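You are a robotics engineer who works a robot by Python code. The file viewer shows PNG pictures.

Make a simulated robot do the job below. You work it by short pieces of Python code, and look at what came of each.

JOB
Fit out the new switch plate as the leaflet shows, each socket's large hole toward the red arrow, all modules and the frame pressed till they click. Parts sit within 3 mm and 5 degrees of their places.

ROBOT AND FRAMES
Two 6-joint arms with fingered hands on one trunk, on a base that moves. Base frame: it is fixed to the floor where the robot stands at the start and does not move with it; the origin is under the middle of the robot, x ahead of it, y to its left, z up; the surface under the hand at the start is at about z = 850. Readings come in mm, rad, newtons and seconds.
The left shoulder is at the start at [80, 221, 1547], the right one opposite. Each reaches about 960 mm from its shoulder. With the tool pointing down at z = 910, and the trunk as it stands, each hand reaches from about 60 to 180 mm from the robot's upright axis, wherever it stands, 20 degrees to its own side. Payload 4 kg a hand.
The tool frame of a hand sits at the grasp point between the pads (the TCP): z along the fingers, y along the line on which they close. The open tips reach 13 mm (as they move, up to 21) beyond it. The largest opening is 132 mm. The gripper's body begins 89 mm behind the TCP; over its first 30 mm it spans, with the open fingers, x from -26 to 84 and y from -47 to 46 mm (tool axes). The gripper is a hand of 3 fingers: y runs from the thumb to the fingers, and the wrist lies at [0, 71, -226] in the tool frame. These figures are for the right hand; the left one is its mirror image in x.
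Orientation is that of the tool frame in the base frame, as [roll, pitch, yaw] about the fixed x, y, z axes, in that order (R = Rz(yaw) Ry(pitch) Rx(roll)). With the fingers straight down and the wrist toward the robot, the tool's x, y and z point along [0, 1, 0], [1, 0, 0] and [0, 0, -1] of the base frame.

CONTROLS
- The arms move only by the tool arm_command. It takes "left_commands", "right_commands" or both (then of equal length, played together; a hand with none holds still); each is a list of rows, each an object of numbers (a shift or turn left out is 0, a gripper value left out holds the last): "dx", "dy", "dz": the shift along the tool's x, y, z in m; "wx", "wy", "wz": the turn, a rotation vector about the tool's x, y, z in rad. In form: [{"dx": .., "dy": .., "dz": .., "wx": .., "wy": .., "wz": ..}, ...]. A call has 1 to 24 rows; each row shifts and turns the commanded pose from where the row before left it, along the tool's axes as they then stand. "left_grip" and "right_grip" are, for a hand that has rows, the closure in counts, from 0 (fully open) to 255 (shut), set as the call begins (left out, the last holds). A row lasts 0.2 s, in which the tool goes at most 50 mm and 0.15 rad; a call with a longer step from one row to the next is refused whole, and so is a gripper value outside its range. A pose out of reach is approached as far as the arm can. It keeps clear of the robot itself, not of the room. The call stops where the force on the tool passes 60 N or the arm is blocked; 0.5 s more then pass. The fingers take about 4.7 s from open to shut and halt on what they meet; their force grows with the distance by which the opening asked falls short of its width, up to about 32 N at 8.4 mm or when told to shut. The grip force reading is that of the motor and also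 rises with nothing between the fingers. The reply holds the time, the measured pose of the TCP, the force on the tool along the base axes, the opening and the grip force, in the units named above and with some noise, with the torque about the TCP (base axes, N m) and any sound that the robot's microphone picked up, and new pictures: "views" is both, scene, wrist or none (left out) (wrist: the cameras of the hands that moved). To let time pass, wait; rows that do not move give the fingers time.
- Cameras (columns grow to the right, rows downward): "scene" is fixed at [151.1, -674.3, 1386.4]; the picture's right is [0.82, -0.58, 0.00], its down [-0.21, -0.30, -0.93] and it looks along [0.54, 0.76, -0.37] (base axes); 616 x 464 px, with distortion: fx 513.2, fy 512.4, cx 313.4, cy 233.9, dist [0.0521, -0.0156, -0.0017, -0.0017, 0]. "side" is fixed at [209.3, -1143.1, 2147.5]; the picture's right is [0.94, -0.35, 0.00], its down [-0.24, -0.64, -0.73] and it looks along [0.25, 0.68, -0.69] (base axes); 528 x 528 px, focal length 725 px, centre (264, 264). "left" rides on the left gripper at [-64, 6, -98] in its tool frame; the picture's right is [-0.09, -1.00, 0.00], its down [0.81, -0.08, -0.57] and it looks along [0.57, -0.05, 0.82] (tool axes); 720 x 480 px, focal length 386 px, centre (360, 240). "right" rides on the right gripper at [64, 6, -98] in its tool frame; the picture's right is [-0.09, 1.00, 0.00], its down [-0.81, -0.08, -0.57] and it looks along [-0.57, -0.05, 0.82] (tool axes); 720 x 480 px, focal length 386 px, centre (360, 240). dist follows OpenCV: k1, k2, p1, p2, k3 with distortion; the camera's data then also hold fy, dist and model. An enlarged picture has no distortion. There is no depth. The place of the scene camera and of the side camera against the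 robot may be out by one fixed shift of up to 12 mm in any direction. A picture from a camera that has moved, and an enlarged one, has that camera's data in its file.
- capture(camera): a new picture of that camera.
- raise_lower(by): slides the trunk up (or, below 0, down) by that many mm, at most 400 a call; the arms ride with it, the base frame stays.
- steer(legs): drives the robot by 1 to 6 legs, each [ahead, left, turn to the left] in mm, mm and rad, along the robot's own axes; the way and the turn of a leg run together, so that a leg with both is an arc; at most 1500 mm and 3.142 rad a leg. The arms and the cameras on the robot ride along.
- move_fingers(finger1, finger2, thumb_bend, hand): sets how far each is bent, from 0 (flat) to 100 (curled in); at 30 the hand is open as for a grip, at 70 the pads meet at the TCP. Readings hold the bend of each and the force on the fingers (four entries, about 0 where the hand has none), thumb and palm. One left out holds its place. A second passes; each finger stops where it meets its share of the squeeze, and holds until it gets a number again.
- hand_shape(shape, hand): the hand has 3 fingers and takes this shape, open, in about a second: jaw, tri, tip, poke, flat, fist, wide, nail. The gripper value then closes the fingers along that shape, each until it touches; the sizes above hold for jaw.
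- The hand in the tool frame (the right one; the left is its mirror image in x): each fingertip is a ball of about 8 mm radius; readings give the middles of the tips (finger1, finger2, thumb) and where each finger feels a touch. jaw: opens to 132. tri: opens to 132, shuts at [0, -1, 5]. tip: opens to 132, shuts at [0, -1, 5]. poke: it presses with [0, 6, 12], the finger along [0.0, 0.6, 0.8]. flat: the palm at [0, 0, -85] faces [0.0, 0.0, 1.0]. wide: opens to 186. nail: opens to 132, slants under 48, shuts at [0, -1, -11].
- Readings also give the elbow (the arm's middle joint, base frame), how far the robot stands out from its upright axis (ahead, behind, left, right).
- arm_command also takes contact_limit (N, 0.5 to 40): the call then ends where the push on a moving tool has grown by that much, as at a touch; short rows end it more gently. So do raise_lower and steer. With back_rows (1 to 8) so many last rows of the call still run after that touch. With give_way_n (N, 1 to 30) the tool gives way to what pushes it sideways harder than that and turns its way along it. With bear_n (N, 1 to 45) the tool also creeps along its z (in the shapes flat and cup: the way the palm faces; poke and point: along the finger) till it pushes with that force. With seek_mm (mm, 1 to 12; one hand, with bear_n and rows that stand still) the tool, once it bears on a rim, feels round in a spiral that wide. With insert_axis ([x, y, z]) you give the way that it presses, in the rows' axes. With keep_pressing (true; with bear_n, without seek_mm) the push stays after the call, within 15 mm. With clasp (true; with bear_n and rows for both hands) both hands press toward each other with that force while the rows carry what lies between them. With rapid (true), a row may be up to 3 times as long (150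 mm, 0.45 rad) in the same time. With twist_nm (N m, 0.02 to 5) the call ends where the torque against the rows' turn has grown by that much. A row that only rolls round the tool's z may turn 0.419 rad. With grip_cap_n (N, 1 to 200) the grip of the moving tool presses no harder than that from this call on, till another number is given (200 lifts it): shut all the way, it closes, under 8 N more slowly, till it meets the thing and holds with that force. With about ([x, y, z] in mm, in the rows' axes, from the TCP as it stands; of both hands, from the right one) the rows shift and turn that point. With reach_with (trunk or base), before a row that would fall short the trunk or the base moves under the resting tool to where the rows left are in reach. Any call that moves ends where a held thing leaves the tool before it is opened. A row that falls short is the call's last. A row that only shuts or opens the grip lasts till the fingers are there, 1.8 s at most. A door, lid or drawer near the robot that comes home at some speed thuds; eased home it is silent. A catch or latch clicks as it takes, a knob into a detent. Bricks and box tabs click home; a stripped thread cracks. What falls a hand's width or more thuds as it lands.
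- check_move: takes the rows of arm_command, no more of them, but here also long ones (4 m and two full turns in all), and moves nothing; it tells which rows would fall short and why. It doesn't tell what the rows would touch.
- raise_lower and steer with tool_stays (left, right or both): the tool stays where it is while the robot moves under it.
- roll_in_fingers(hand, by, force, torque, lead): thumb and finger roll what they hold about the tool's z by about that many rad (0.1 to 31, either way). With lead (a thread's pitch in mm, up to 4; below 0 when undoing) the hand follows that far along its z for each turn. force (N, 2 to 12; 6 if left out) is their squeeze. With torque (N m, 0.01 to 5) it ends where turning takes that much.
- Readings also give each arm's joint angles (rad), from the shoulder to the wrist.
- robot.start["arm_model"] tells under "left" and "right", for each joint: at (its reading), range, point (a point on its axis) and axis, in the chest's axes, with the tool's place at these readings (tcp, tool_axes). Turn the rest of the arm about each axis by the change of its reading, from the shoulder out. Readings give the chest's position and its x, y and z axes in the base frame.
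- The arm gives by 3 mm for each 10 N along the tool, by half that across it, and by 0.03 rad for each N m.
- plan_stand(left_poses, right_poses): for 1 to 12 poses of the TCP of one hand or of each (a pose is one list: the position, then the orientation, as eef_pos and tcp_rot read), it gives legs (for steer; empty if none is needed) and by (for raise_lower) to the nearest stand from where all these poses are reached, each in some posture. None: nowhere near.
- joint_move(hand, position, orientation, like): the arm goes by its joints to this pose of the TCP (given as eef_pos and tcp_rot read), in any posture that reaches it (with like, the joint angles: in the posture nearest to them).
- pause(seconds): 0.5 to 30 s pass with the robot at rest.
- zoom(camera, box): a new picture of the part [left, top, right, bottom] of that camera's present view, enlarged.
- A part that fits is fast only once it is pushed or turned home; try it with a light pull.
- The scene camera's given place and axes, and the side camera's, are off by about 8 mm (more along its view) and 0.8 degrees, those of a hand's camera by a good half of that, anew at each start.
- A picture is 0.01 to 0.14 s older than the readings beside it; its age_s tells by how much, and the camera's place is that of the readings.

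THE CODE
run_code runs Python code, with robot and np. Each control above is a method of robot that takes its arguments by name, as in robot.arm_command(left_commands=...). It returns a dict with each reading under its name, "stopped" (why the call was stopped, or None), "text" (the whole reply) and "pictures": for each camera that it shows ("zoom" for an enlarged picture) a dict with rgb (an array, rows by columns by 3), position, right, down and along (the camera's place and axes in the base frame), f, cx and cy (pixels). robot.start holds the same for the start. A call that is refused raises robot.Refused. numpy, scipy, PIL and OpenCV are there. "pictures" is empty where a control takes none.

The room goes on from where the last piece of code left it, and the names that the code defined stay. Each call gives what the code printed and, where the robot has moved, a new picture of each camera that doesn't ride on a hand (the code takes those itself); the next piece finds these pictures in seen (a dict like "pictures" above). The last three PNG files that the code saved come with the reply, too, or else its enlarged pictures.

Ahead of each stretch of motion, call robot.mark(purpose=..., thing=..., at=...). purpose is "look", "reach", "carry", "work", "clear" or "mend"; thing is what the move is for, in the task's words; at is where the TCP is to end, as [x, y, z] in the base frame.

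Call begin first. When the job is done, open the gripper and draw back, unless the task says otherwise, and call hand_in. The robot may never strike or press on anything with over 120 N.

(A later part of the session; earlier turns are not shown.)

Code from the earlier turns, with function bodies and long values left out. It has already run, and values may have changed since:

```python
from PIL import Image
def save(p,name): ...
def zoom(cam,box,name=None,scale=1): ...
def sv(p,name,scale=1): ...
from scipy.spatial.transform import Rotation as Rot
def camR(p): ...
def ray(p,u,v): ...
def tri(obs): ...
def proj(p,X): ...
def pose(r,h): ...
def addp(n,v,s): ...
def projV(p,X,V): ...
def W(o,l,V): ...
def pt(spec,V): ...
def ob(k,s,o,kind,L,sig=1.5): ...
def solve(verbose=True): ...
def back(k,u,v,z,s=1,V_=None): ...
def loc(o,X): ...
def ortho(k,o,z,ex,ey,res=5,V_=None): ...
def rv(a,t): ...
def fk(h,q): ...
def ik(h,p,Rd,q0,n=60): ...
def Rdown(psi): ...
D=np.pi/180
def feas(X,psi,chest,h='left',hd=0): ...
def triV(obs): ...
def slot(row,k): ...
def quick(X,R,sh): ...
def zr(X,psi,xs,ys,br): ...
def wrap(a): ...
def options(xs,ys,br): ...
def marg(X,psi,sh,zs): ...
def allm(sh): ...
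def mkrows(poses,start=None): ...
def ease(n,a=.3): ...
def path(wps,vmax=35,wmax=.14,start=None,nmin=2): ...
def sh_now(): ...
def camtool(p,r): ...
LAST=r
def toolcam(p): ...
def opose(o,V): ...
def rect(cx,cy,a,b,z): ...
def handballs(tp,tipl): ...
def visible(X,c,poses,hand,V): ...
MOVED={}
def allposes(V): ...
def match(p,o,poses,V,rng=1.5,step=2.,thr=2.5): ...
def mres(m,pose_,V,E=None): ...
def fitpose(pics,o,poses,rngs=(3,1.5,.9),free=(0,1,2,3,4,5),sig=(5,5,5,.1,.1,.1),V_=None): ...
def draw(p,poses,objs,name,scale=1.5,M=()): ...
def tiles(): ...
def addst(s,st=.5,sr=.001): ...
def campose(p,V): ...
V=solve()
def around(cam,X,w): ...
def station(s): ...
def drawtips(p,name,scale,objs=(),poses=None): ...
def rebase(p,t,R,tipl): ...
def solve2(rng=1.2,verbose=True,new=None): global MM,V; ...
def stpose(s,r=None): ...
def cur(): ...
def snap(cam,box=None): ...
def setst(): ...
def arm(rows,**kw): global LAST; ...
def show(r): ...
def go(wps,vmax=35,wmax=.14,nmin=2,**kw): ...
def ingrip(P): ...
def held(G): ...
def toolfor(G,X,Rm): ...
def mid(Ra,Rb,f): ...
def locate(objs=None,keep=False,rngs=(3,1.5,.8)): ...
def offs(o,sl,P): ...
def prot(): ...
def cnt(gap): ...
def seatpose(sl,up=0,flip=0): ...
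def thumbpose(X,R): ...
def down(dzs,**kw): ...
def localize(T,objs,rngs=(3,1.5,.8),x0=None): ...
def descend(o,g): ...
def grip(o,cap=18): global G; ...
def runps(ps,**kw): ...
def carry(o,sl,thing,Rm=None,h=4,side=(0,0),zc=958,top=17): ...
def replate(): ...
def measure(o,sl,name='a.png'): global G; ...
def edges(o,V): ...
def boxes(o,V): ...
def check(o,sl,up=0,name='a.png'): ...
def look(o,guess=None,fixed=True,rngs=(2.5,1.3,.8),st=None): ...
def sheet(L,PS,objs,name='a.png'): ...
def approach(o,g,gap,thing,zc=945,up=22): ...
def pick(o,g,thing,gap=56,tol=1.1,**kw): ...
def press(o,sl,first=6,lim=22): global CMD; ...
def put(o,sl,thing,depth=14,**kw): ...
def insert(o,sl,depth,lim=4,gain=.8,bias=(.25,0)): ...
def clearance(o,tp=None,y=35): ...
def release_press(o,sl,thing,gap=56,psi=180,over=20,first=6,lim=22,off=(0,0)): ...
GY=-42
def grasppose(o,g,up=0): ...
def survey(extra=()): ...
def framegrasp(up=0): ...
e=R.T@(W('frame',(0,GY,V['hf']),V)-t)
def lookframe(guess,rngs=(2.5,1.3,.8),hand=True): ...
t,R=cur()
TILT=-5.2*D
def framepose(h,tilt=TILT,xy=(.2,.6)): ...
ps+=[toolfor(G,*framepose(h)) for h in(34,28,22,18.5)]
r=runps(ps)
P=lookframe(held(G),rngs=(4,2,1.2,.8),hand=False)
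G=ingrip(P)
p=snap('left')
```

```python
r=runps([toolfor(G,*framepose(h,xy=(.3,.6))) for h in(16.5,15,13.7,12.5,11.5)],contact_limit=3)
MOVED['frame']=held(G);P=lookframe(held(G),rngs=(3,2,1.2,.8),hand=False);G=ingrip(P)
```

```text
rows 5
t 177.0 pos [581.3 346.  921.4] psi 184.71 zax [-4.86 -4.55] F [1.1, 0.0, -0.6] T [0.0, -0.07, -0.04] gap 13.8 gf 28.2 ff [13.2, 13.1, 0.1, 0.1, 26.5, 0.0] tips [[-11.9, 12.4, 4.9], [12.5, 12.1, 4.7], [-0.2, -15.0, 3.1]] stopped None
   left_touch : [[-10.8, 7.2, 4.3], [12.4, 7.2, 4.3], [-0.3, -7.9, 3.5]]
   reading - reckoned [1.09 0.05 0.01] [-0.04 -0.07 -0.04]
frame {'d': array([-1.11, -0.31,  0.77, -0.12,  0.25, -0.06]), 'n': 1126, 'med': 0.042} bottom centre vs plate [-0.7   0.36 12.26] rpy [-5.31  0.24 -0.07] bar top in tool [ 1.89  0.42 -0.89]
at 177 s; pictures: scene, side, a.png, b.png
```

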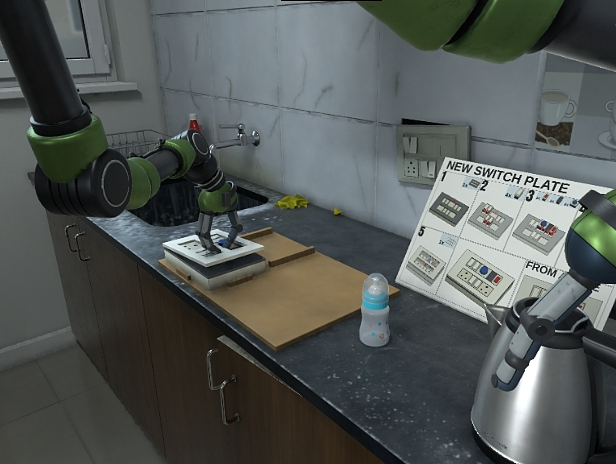

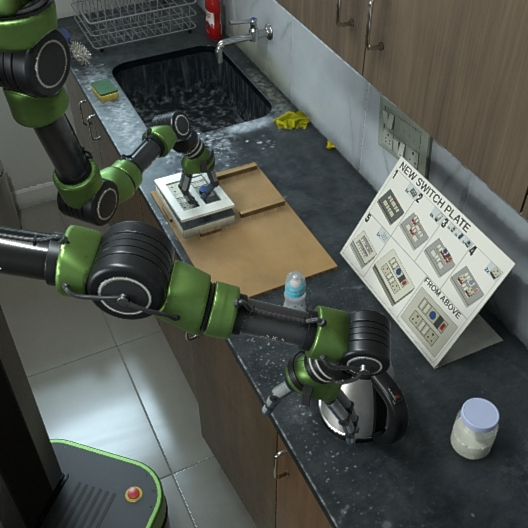

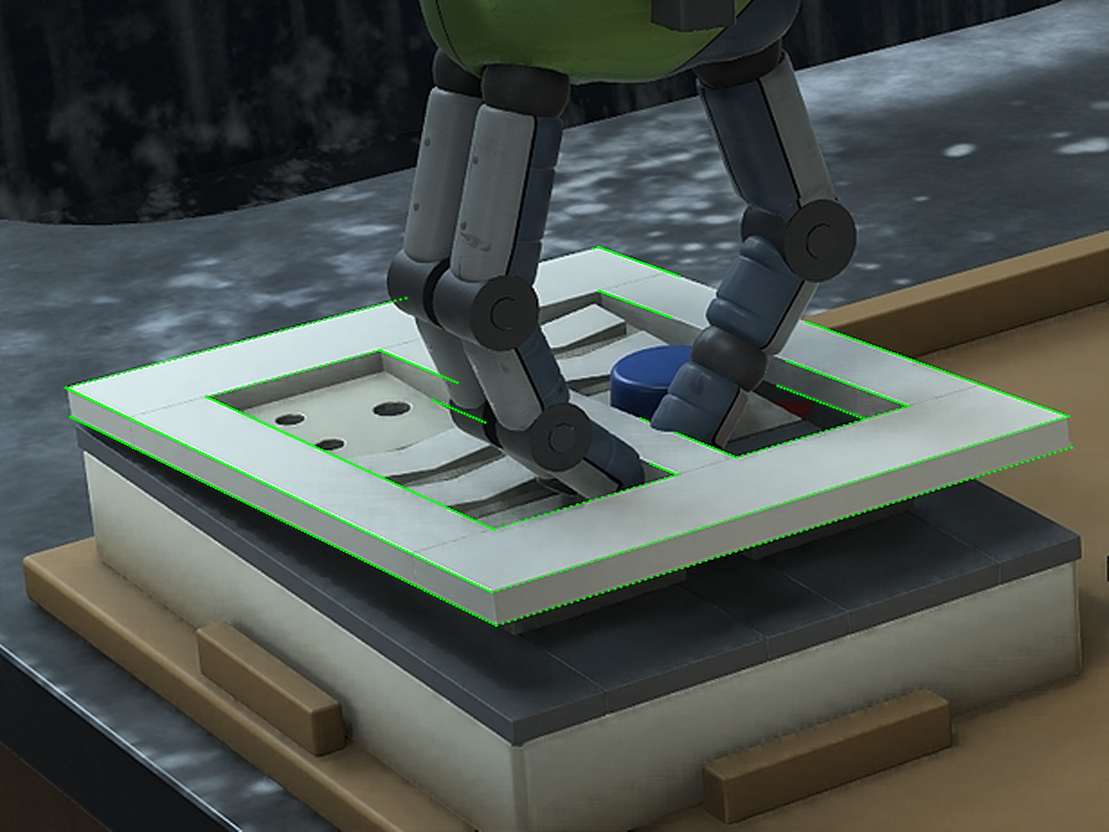

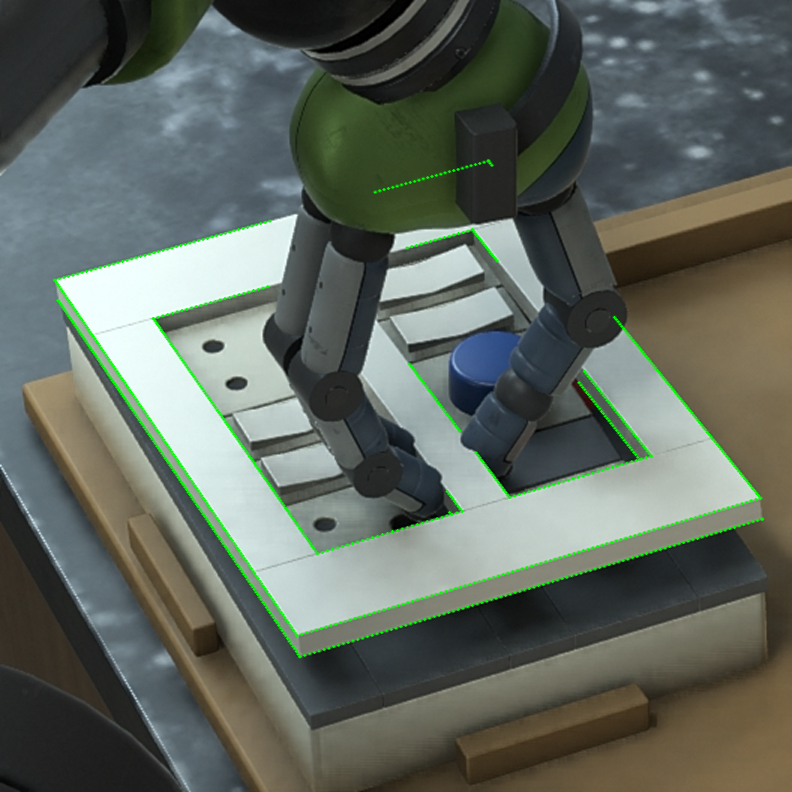

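```python
r=runps([toolfor(G,*framepose(11.6,tilt=-5.3*D,xy=(.4,.5)))])
MOVED['frame']=held(G);P=lookframe(held(G),rngs=(2,1.2,.8),hand=False);G=ingrip(P)
b=prot().T@(P[0]+P[1]@[0,0,V['hf']-V['tf']]-slot(0,0))
if abs(b[0]-.2)<.85 and -.6<b[1]<1.6:
    r=arm([{}],left_grip=cnt(27))
    P=lookframe(framepose(1.5,0,(.2,0)),rngs=(4,2,1.2,.8),hand=False)
```

```text
rows 1
t 177.7 pos [580.6 345.2 920.2] psi 185.21 zax [-4.68 -4.29] F [-0.7, 0.3, -0.9] T [-0.06, 0.01, 0.0] gap 13.9 gf 28.1 ff [13.5, 12.9, 0.0, 0.0, 26.5, 0.0] tips [[-11.9, 12.4, 4.9], [12.5, 12.1, 4.7], [-0.2, -15.0, 3.1]] stopped None
   left_touch : [[-11.6, 7.2, 3.0], [12.0, 7.2, 3.3], [0.4, -7.5, 3.1]]
   reading - reckoned [-0.86 -0.99 -0.52] [0.24 0.04 0.38]
frame {'d': array([-0.38, -0.12,  0.49,  0.24,  0.13,  0.28]), 'n': 1134, 'med': 0.041} bottom centre vs plate [-0.22  0.33 12.06] rpy [-4.97  0.12  0.39] bar top in tool [ 2.    0.62 -1.17]
t 179.1 pos [580.7 344.6 923.5] psi 185.34 zax [-4.5  -4.23] F [-1.7, 0.1, 4.5] T [0.03, -0.09, 0.01] gap 28.5 gf 0.1 ff [0.0, 0.1, 0.0, 0.0, 4.0, 0.0] tips [[-12.2, 21.3, 4.8], [11.7, 21.0, 4.6], [-0.7, -24.5, 4.3]] stopped None
   left_mean force : [-0.53, -0.06, 1.35]
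   left_touch : [None, None, [-5.2, -26.1, 14.2]]
   reading - reckoned [-0.63 -1.44  2.86] [ 0.24 -0.14  0.39]
frame {'d': array([0.09, 0.02, 0.34, 0.01, 0.03, 0.08]), 'n': 1128, 'med': 0.044} bottom centre vs plate [0.29 0.02 1.84] rpy [0.01 0.03 0.08] bar top in tool [ 1.95 -0.99 13.03]
at 179 s; pictures: scene, side, a.png, b.png
```

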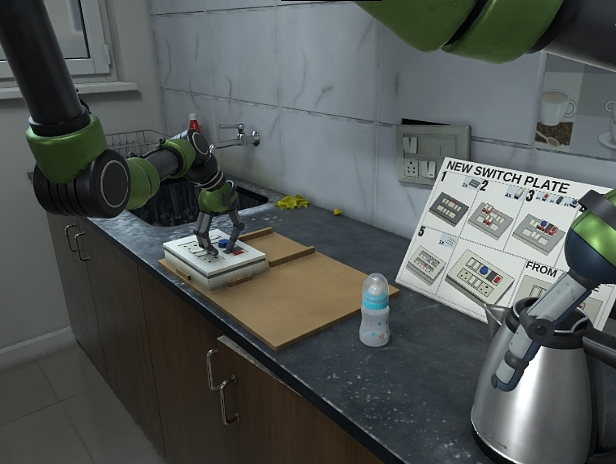

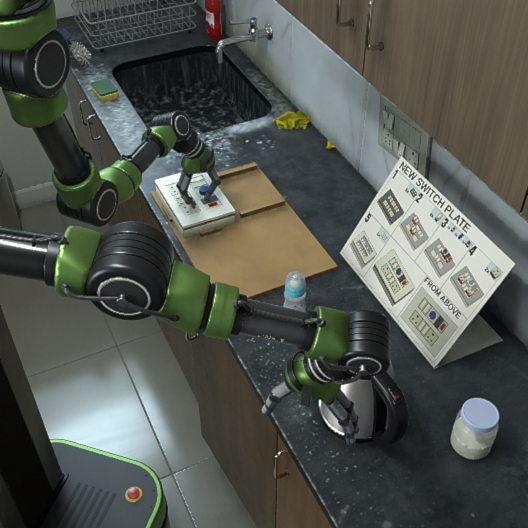

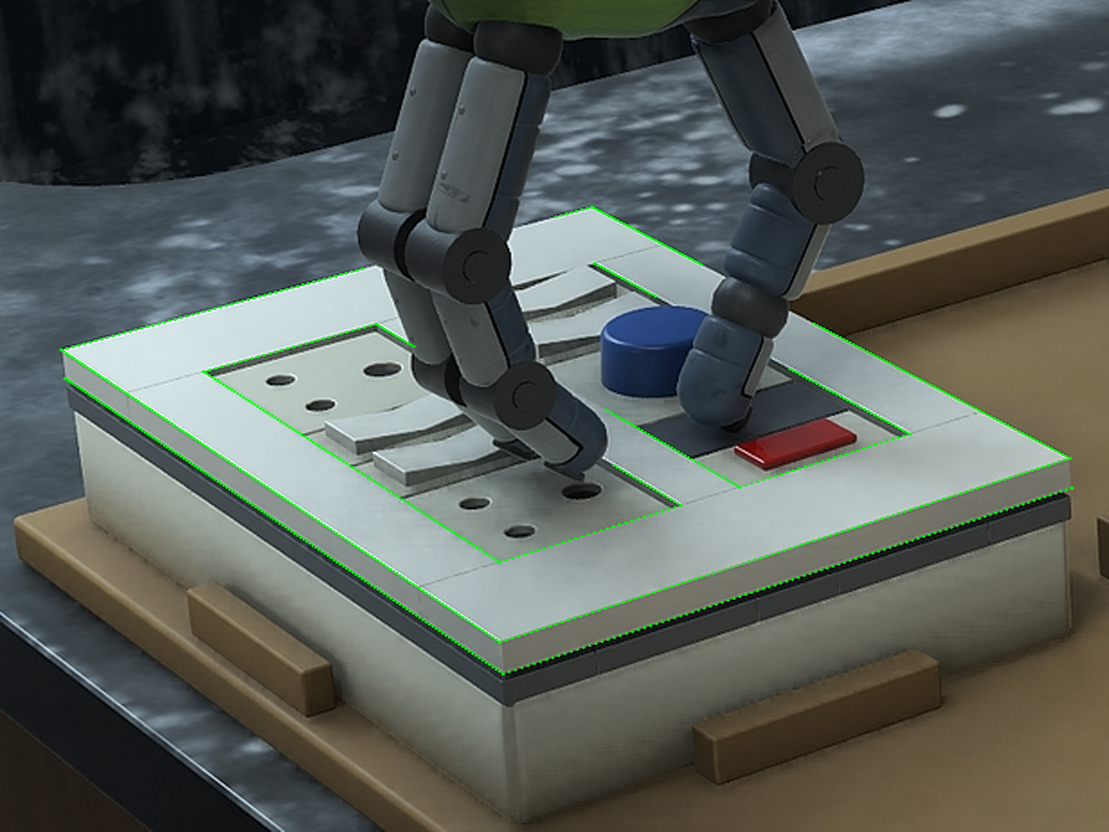

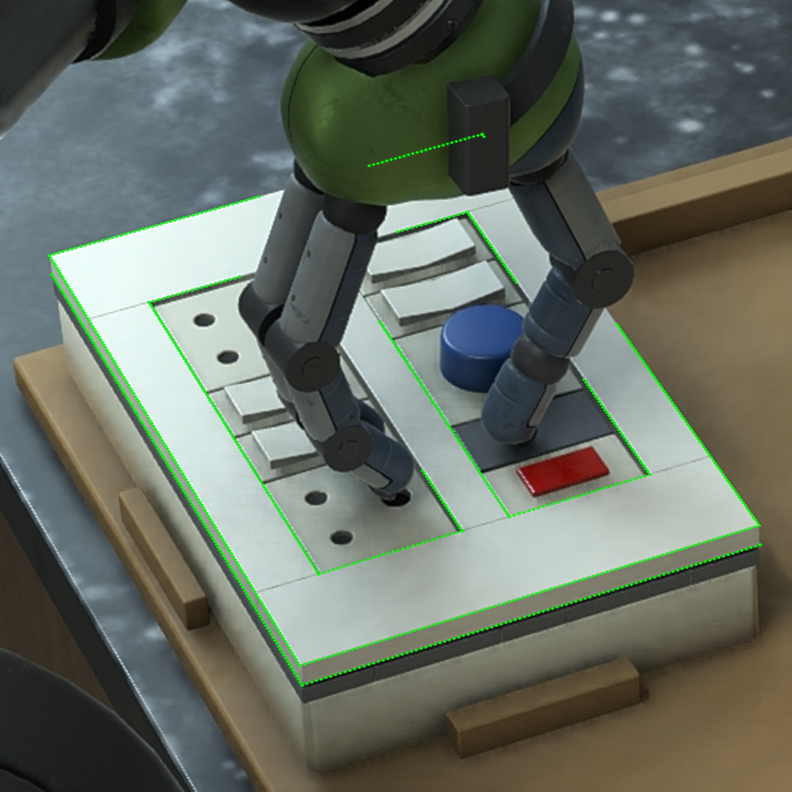

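```python
t,R=cur();Rq=Rdown(V['plate_a']+np.pi)@rv([1,0,0],-3*D)
def nailat(x,y,z): return slot(0,0)+prot()@[x,y,z]-Rq@[0,-47.5,14.5],Rq
robot.mark(purpose='work',thing='frame',at=list(map(float,nailat(0,0,8)[0])))
r=go([(t+[0,0,13],R),nailat(10,-30,20),nailat(-.5,0,16)],vmax=11,left_grip=cnt(72))
locate(['frame']);print('nail vs plate centre',prot().T@(cur()[0]+cur()[1]@[0,LAST['left_fingertips'][2][1]-3,14.5]-slot(0,0)))
c=W('plate',(0,0,45),V);sv(around('scene',c,112),'a.png',1.6);sv(snap('left'),'b.png',1.3)
```

```text
rows 11
t 181.7 pos [530.2 381.4 930.2] psi 185.02 zax [-3.28 -0.4 ] F [0.3, 0.3, 1.0] T [0.02, -0.01, -0.03] gap 71.7 gf 0.0 ff [0.0, 0.0, 0.1, 0.1, 0.0, 0.0] tips [[-11.2, 43.3, 5.8], [12.6, 43.2, 5.0], [-0.4, -45.3, 4.6]] stopped None
   reading - reckoned [-0.19  0.69 -1.48] [-0.14  0.29  0.09]
loc s85 [-0.03 -0.84  0.74] [ 0.09  1.55 -0.88] 266 0.031
   tool [529.96 380.57 930.93] moved est [-0.41 -0.25 -0.53]
nail vs plate centre [-0.26 -0.11 14.88]
at 182 s; pictures: scene, side, a.png, b.png
```

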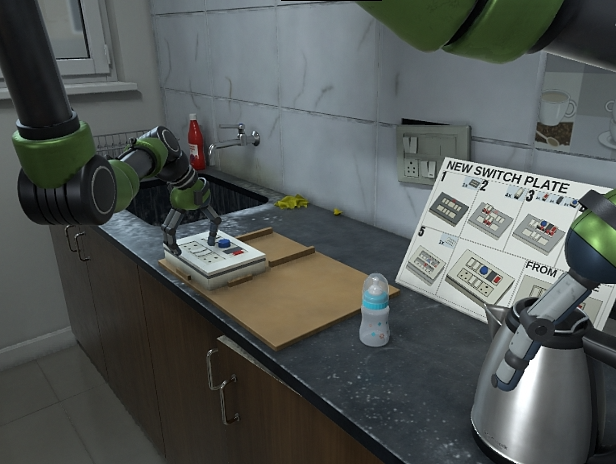

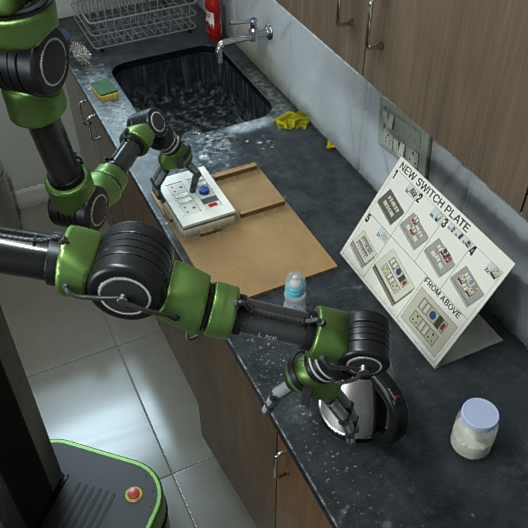

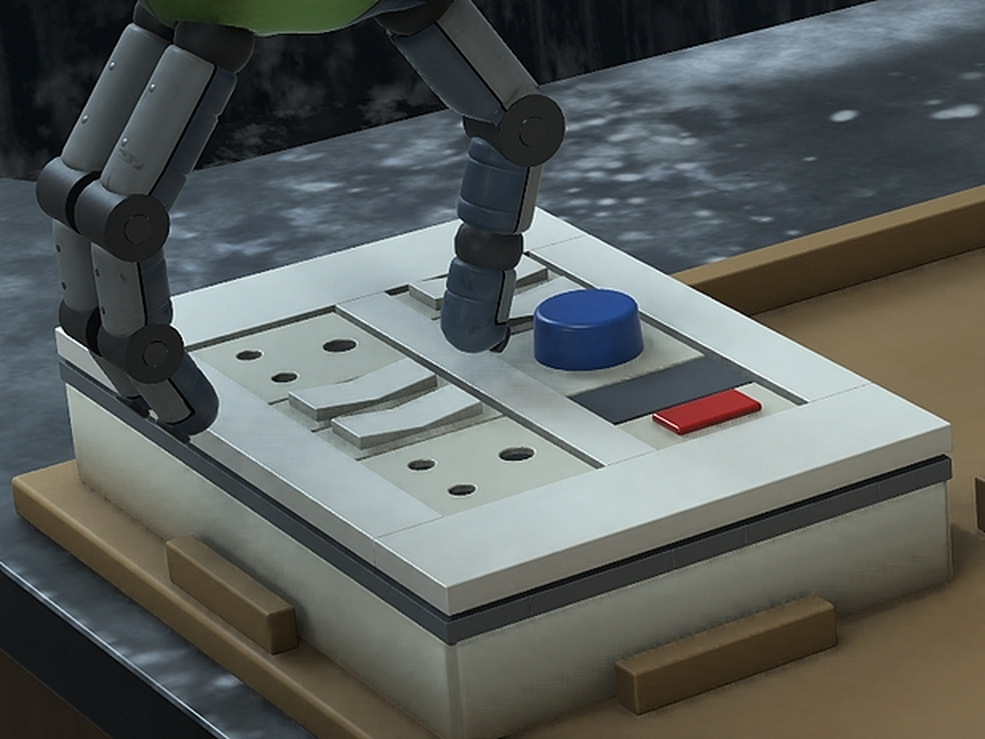

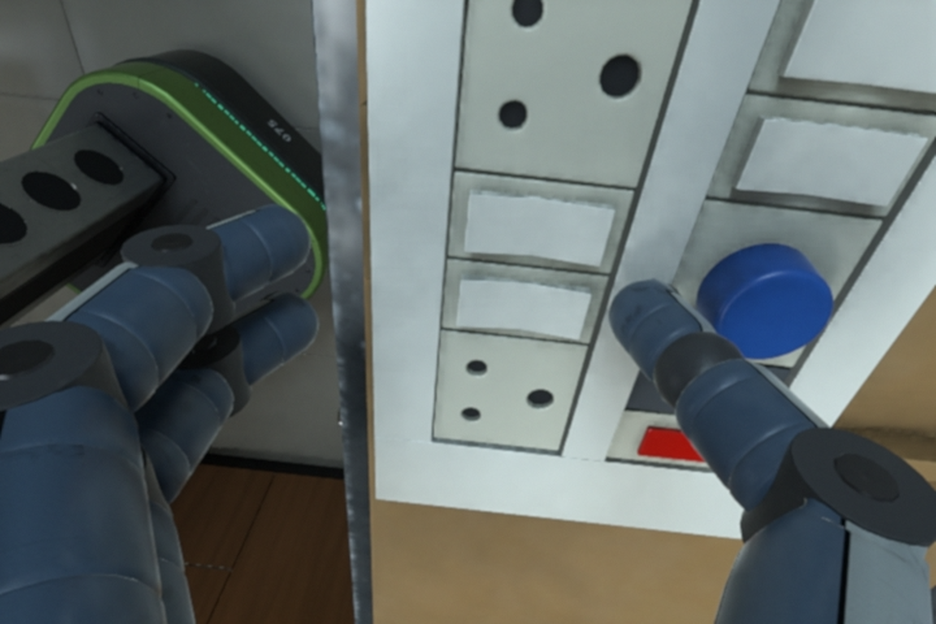

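```python
t,R=cur();T0=(t,R)
r=arm(mkrows([(t-[1.5,0,z],R) for z in np.cumsum([3,2]+[1.6]*17)]),contact_limit=30)
P=lookframe(framepose(.6,0,(.2,0)),rngs=(2,1.2,.8),hand=False);sv(around('scene',c,112),'a.png',1.6)
```

```text
t 185.8 pos [533.4 383.2 919.7] psi 184.86 zax [0.41 0.32] F [-1.2, -0.2, 2.6] T [-0.05, -0.02, 0.04] gap 76.7 gf 0.0 ff [0.0, 0.0, 0.0, 0.0, 2.4, 0.0] tips [[-11.2, 43.3, 5.8], [12.6, 43.2, 5.0], [0.1, -47.8, 4.4]] stopped stopped in row 18 (left hand): the force on the tool changed by as much as was asked; the commanded pose now lies on the row's line, as far along as the tool got
   left_touch : [None, None, [4.6, -52.8, 13.7]]
   heard : snap
   stopped in row 18 (left hand) : the force on the tool changed by as much as was asked; the commanded pose now lies on the row's line, as far along as the tool got
   reading - reckoned [ 4.94  2.63 20.97] [ 0.71 -3.78 -0.13]
frame {'d': array([-0.02,  0.21, -0.02, -0.01,  0.03,  0.14]), 'n': 1113, 'med': 0.048} bottom centre vs plate [0.19 0.21 0.58] rpy [-0.    0.03  0.14] bar top in tool [ 44.   -44.23  12.9 ]
at 186 s; pictures: scene, side, b.png, a.png
```

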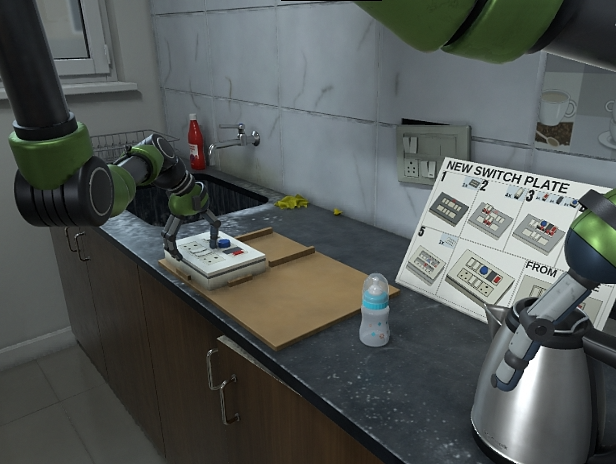

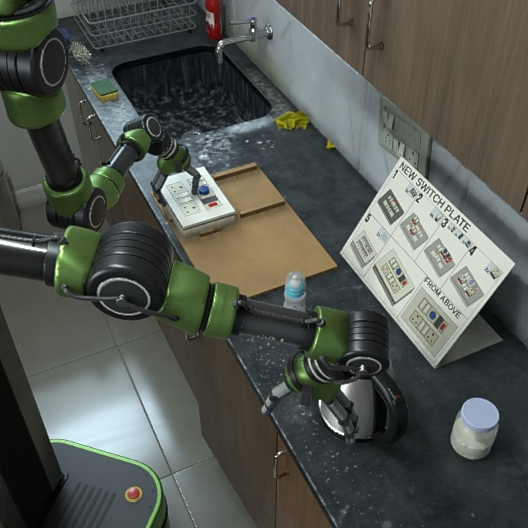

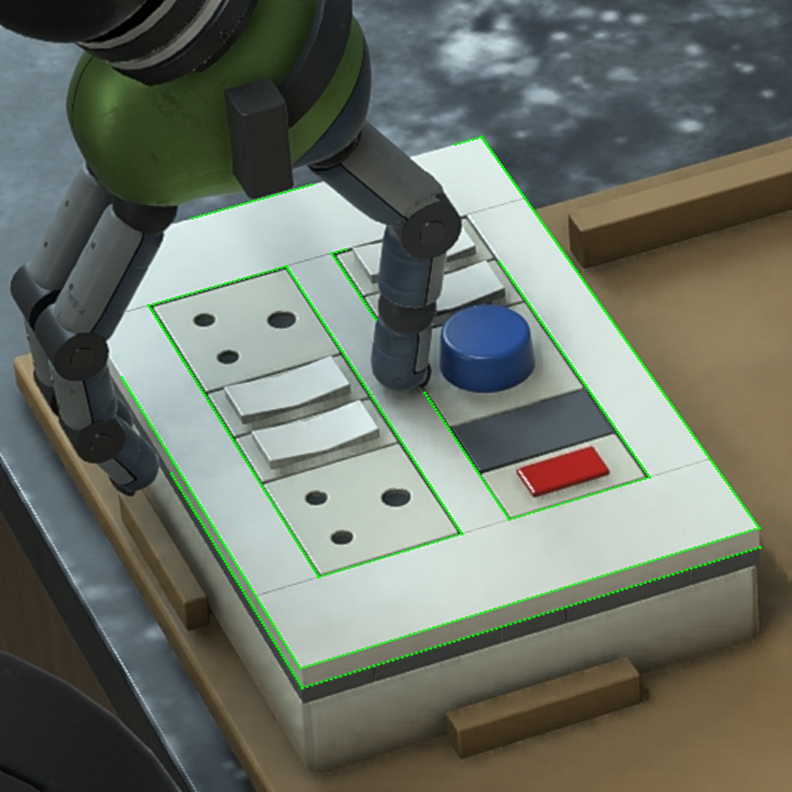

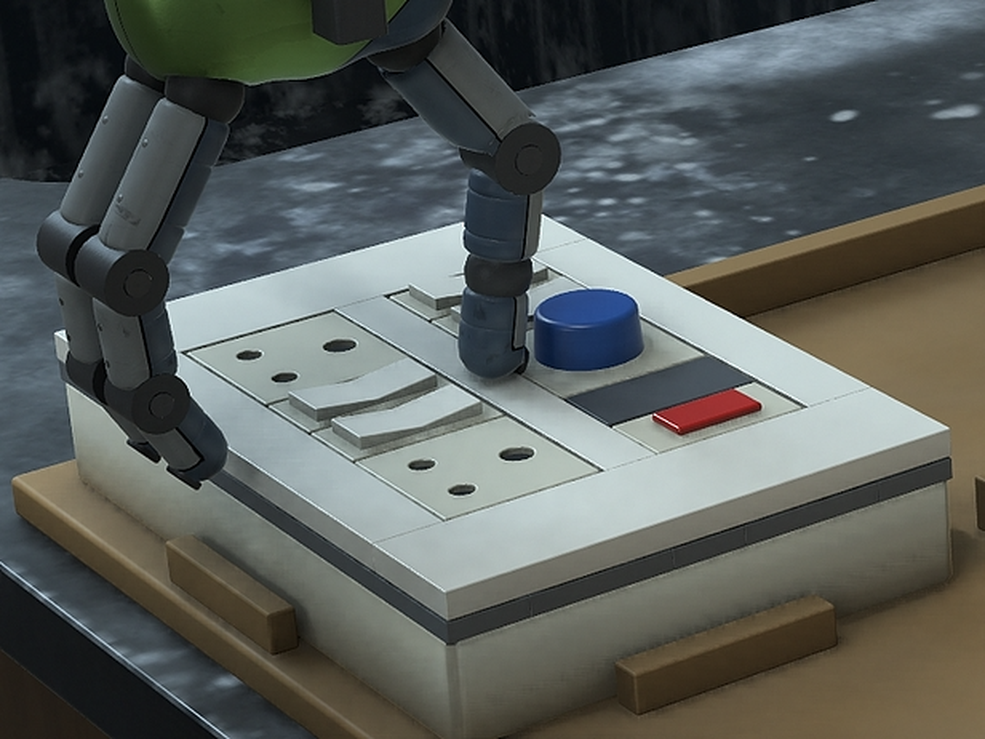

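```python
t,R=cur();end=t+[-25,0,130]
robot.mark(purpose='clear',thing='switch plate',at=list(map(float,end)))
r=go([(t+[-3,0,30],R)],vmax=20)
r=go([(end,R)],vmax=14,left_grip=0)
P=lookframe(framepose(.6,0,(.2,0)),rngs=(2,1.2,.8),hand=False)
L=survey();sv(L[0],'a.png',1.7)
Image.fromarray(ortho(L[1],'plate',V['hp']+8,80,120,4)).save('b.png')
```

```text
rows 2
t 187.2 pos [529.7 383.9 947. ] psi 184.92 zax [-0.58  0.3 ] F [-1.2, 0.0, -0.3] T [-0.04, -0.03, 0.03] gap 72.1 gf 0.0 ff [0.1, 0.0, 0.1, 0.0, 0.1, 0.0] tips [[-11.2, 43.3, 5.8], [12.6, 43.2, 5.0], [-0.4, -44.5, 3.2]] stopped None
   reading - reckoned [-0.7  0.7 -2.7] [-0.03  0.99  0.06]
rows 9
t 189.4 pos [ 509.9  384.4 1046.4] psi 184.92 zax [-0.69  0.29] F [0.0, 0.4, -0.1] T [-0.05, 0.03, 0.02] gap 131.4 gf 0.0 ff [0.0, 0.1, 0.0, 0.1, 0.0, 0.0] tips [[-11.4, 74.0, 5.6], [12.2, 73.3, 5.3], [-0.1, -74.9, 3.1]] stopped None
   reading - reckoned [ 1.5  1.2 -3.3] [-0.04  1.1   0.06]
frame {'d': array([-0.05,  0.2 , -0.01, -0.01,  0.01,  0.16]), 'n': 1390, 'med': 0.049} bottom centre vs plate [0.16 0.2  0.59] rpy [-0.01  0.01  0.16] bar top in tool [ 47.   -68.71 142.15]
swD [-0.09 -0.38  7.4 ] (np.float64(-0.43), 51, 0.133)
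swC [0.07 0.37 7.43] (np.float64(0.03), 52, 0.107)
swB [-0.09 -0.66  7.79] (np.float64(0.36), 105, 0.051)
swA [ 0.11 -0.01  7.57] (np.float64(-0.11), 53, 0.136)
lamp [ 0.39 -0.19  7.99] (np.float64(0.04), 143, 0.138)
blank [-0.53 -0.44  7.97] (np.float64(0.48), 126, 0.104)
dim [0.1  0.65 7.54] (np.float64(-0.13), 172, 0.118)
soB [-0.07 -0.77  8.24] (np.float64(0.27), 224, 0.169)
soA [-0.16 -0.34  8.64] (np.float64(0.18), 174, 0.141)
at 189 s; pictures: scene, side, a.png, b.png
```

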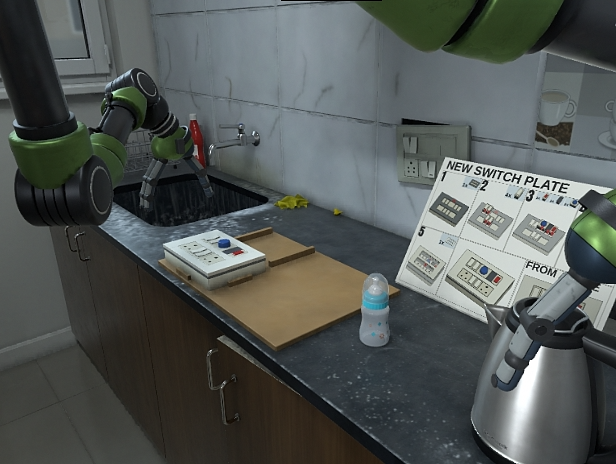

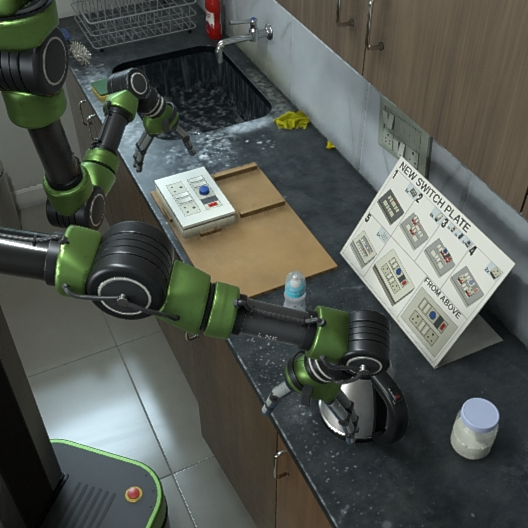

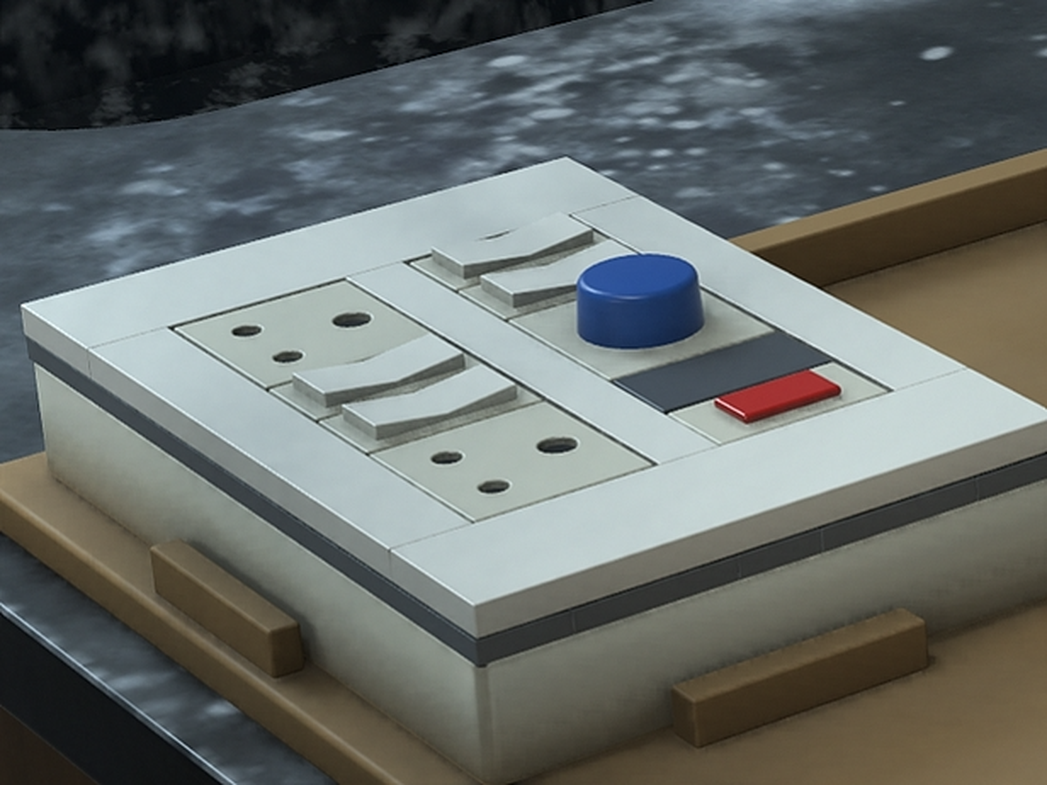

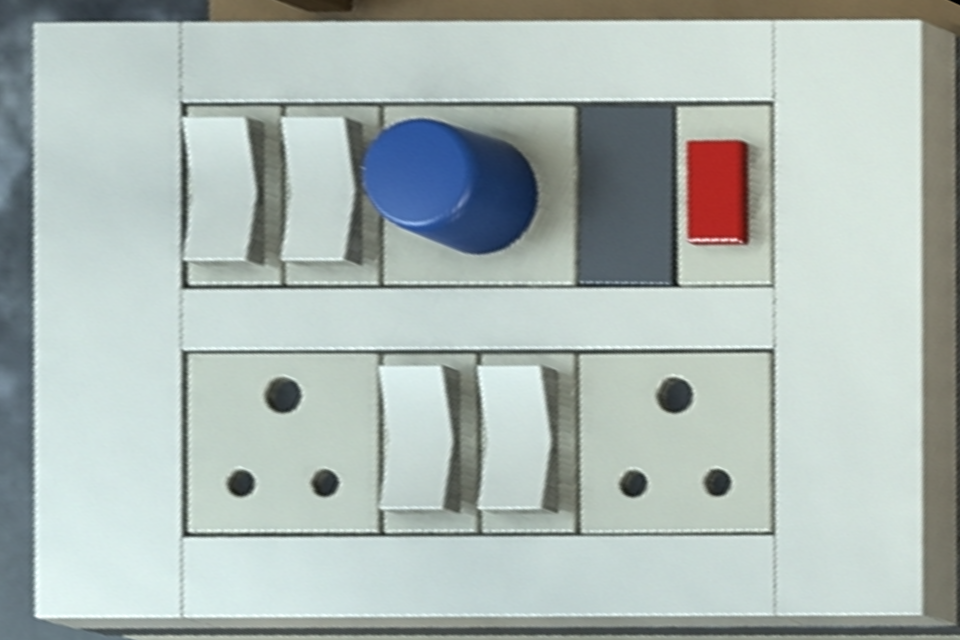

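Request:
hand_in()

```text
Handed in.
```

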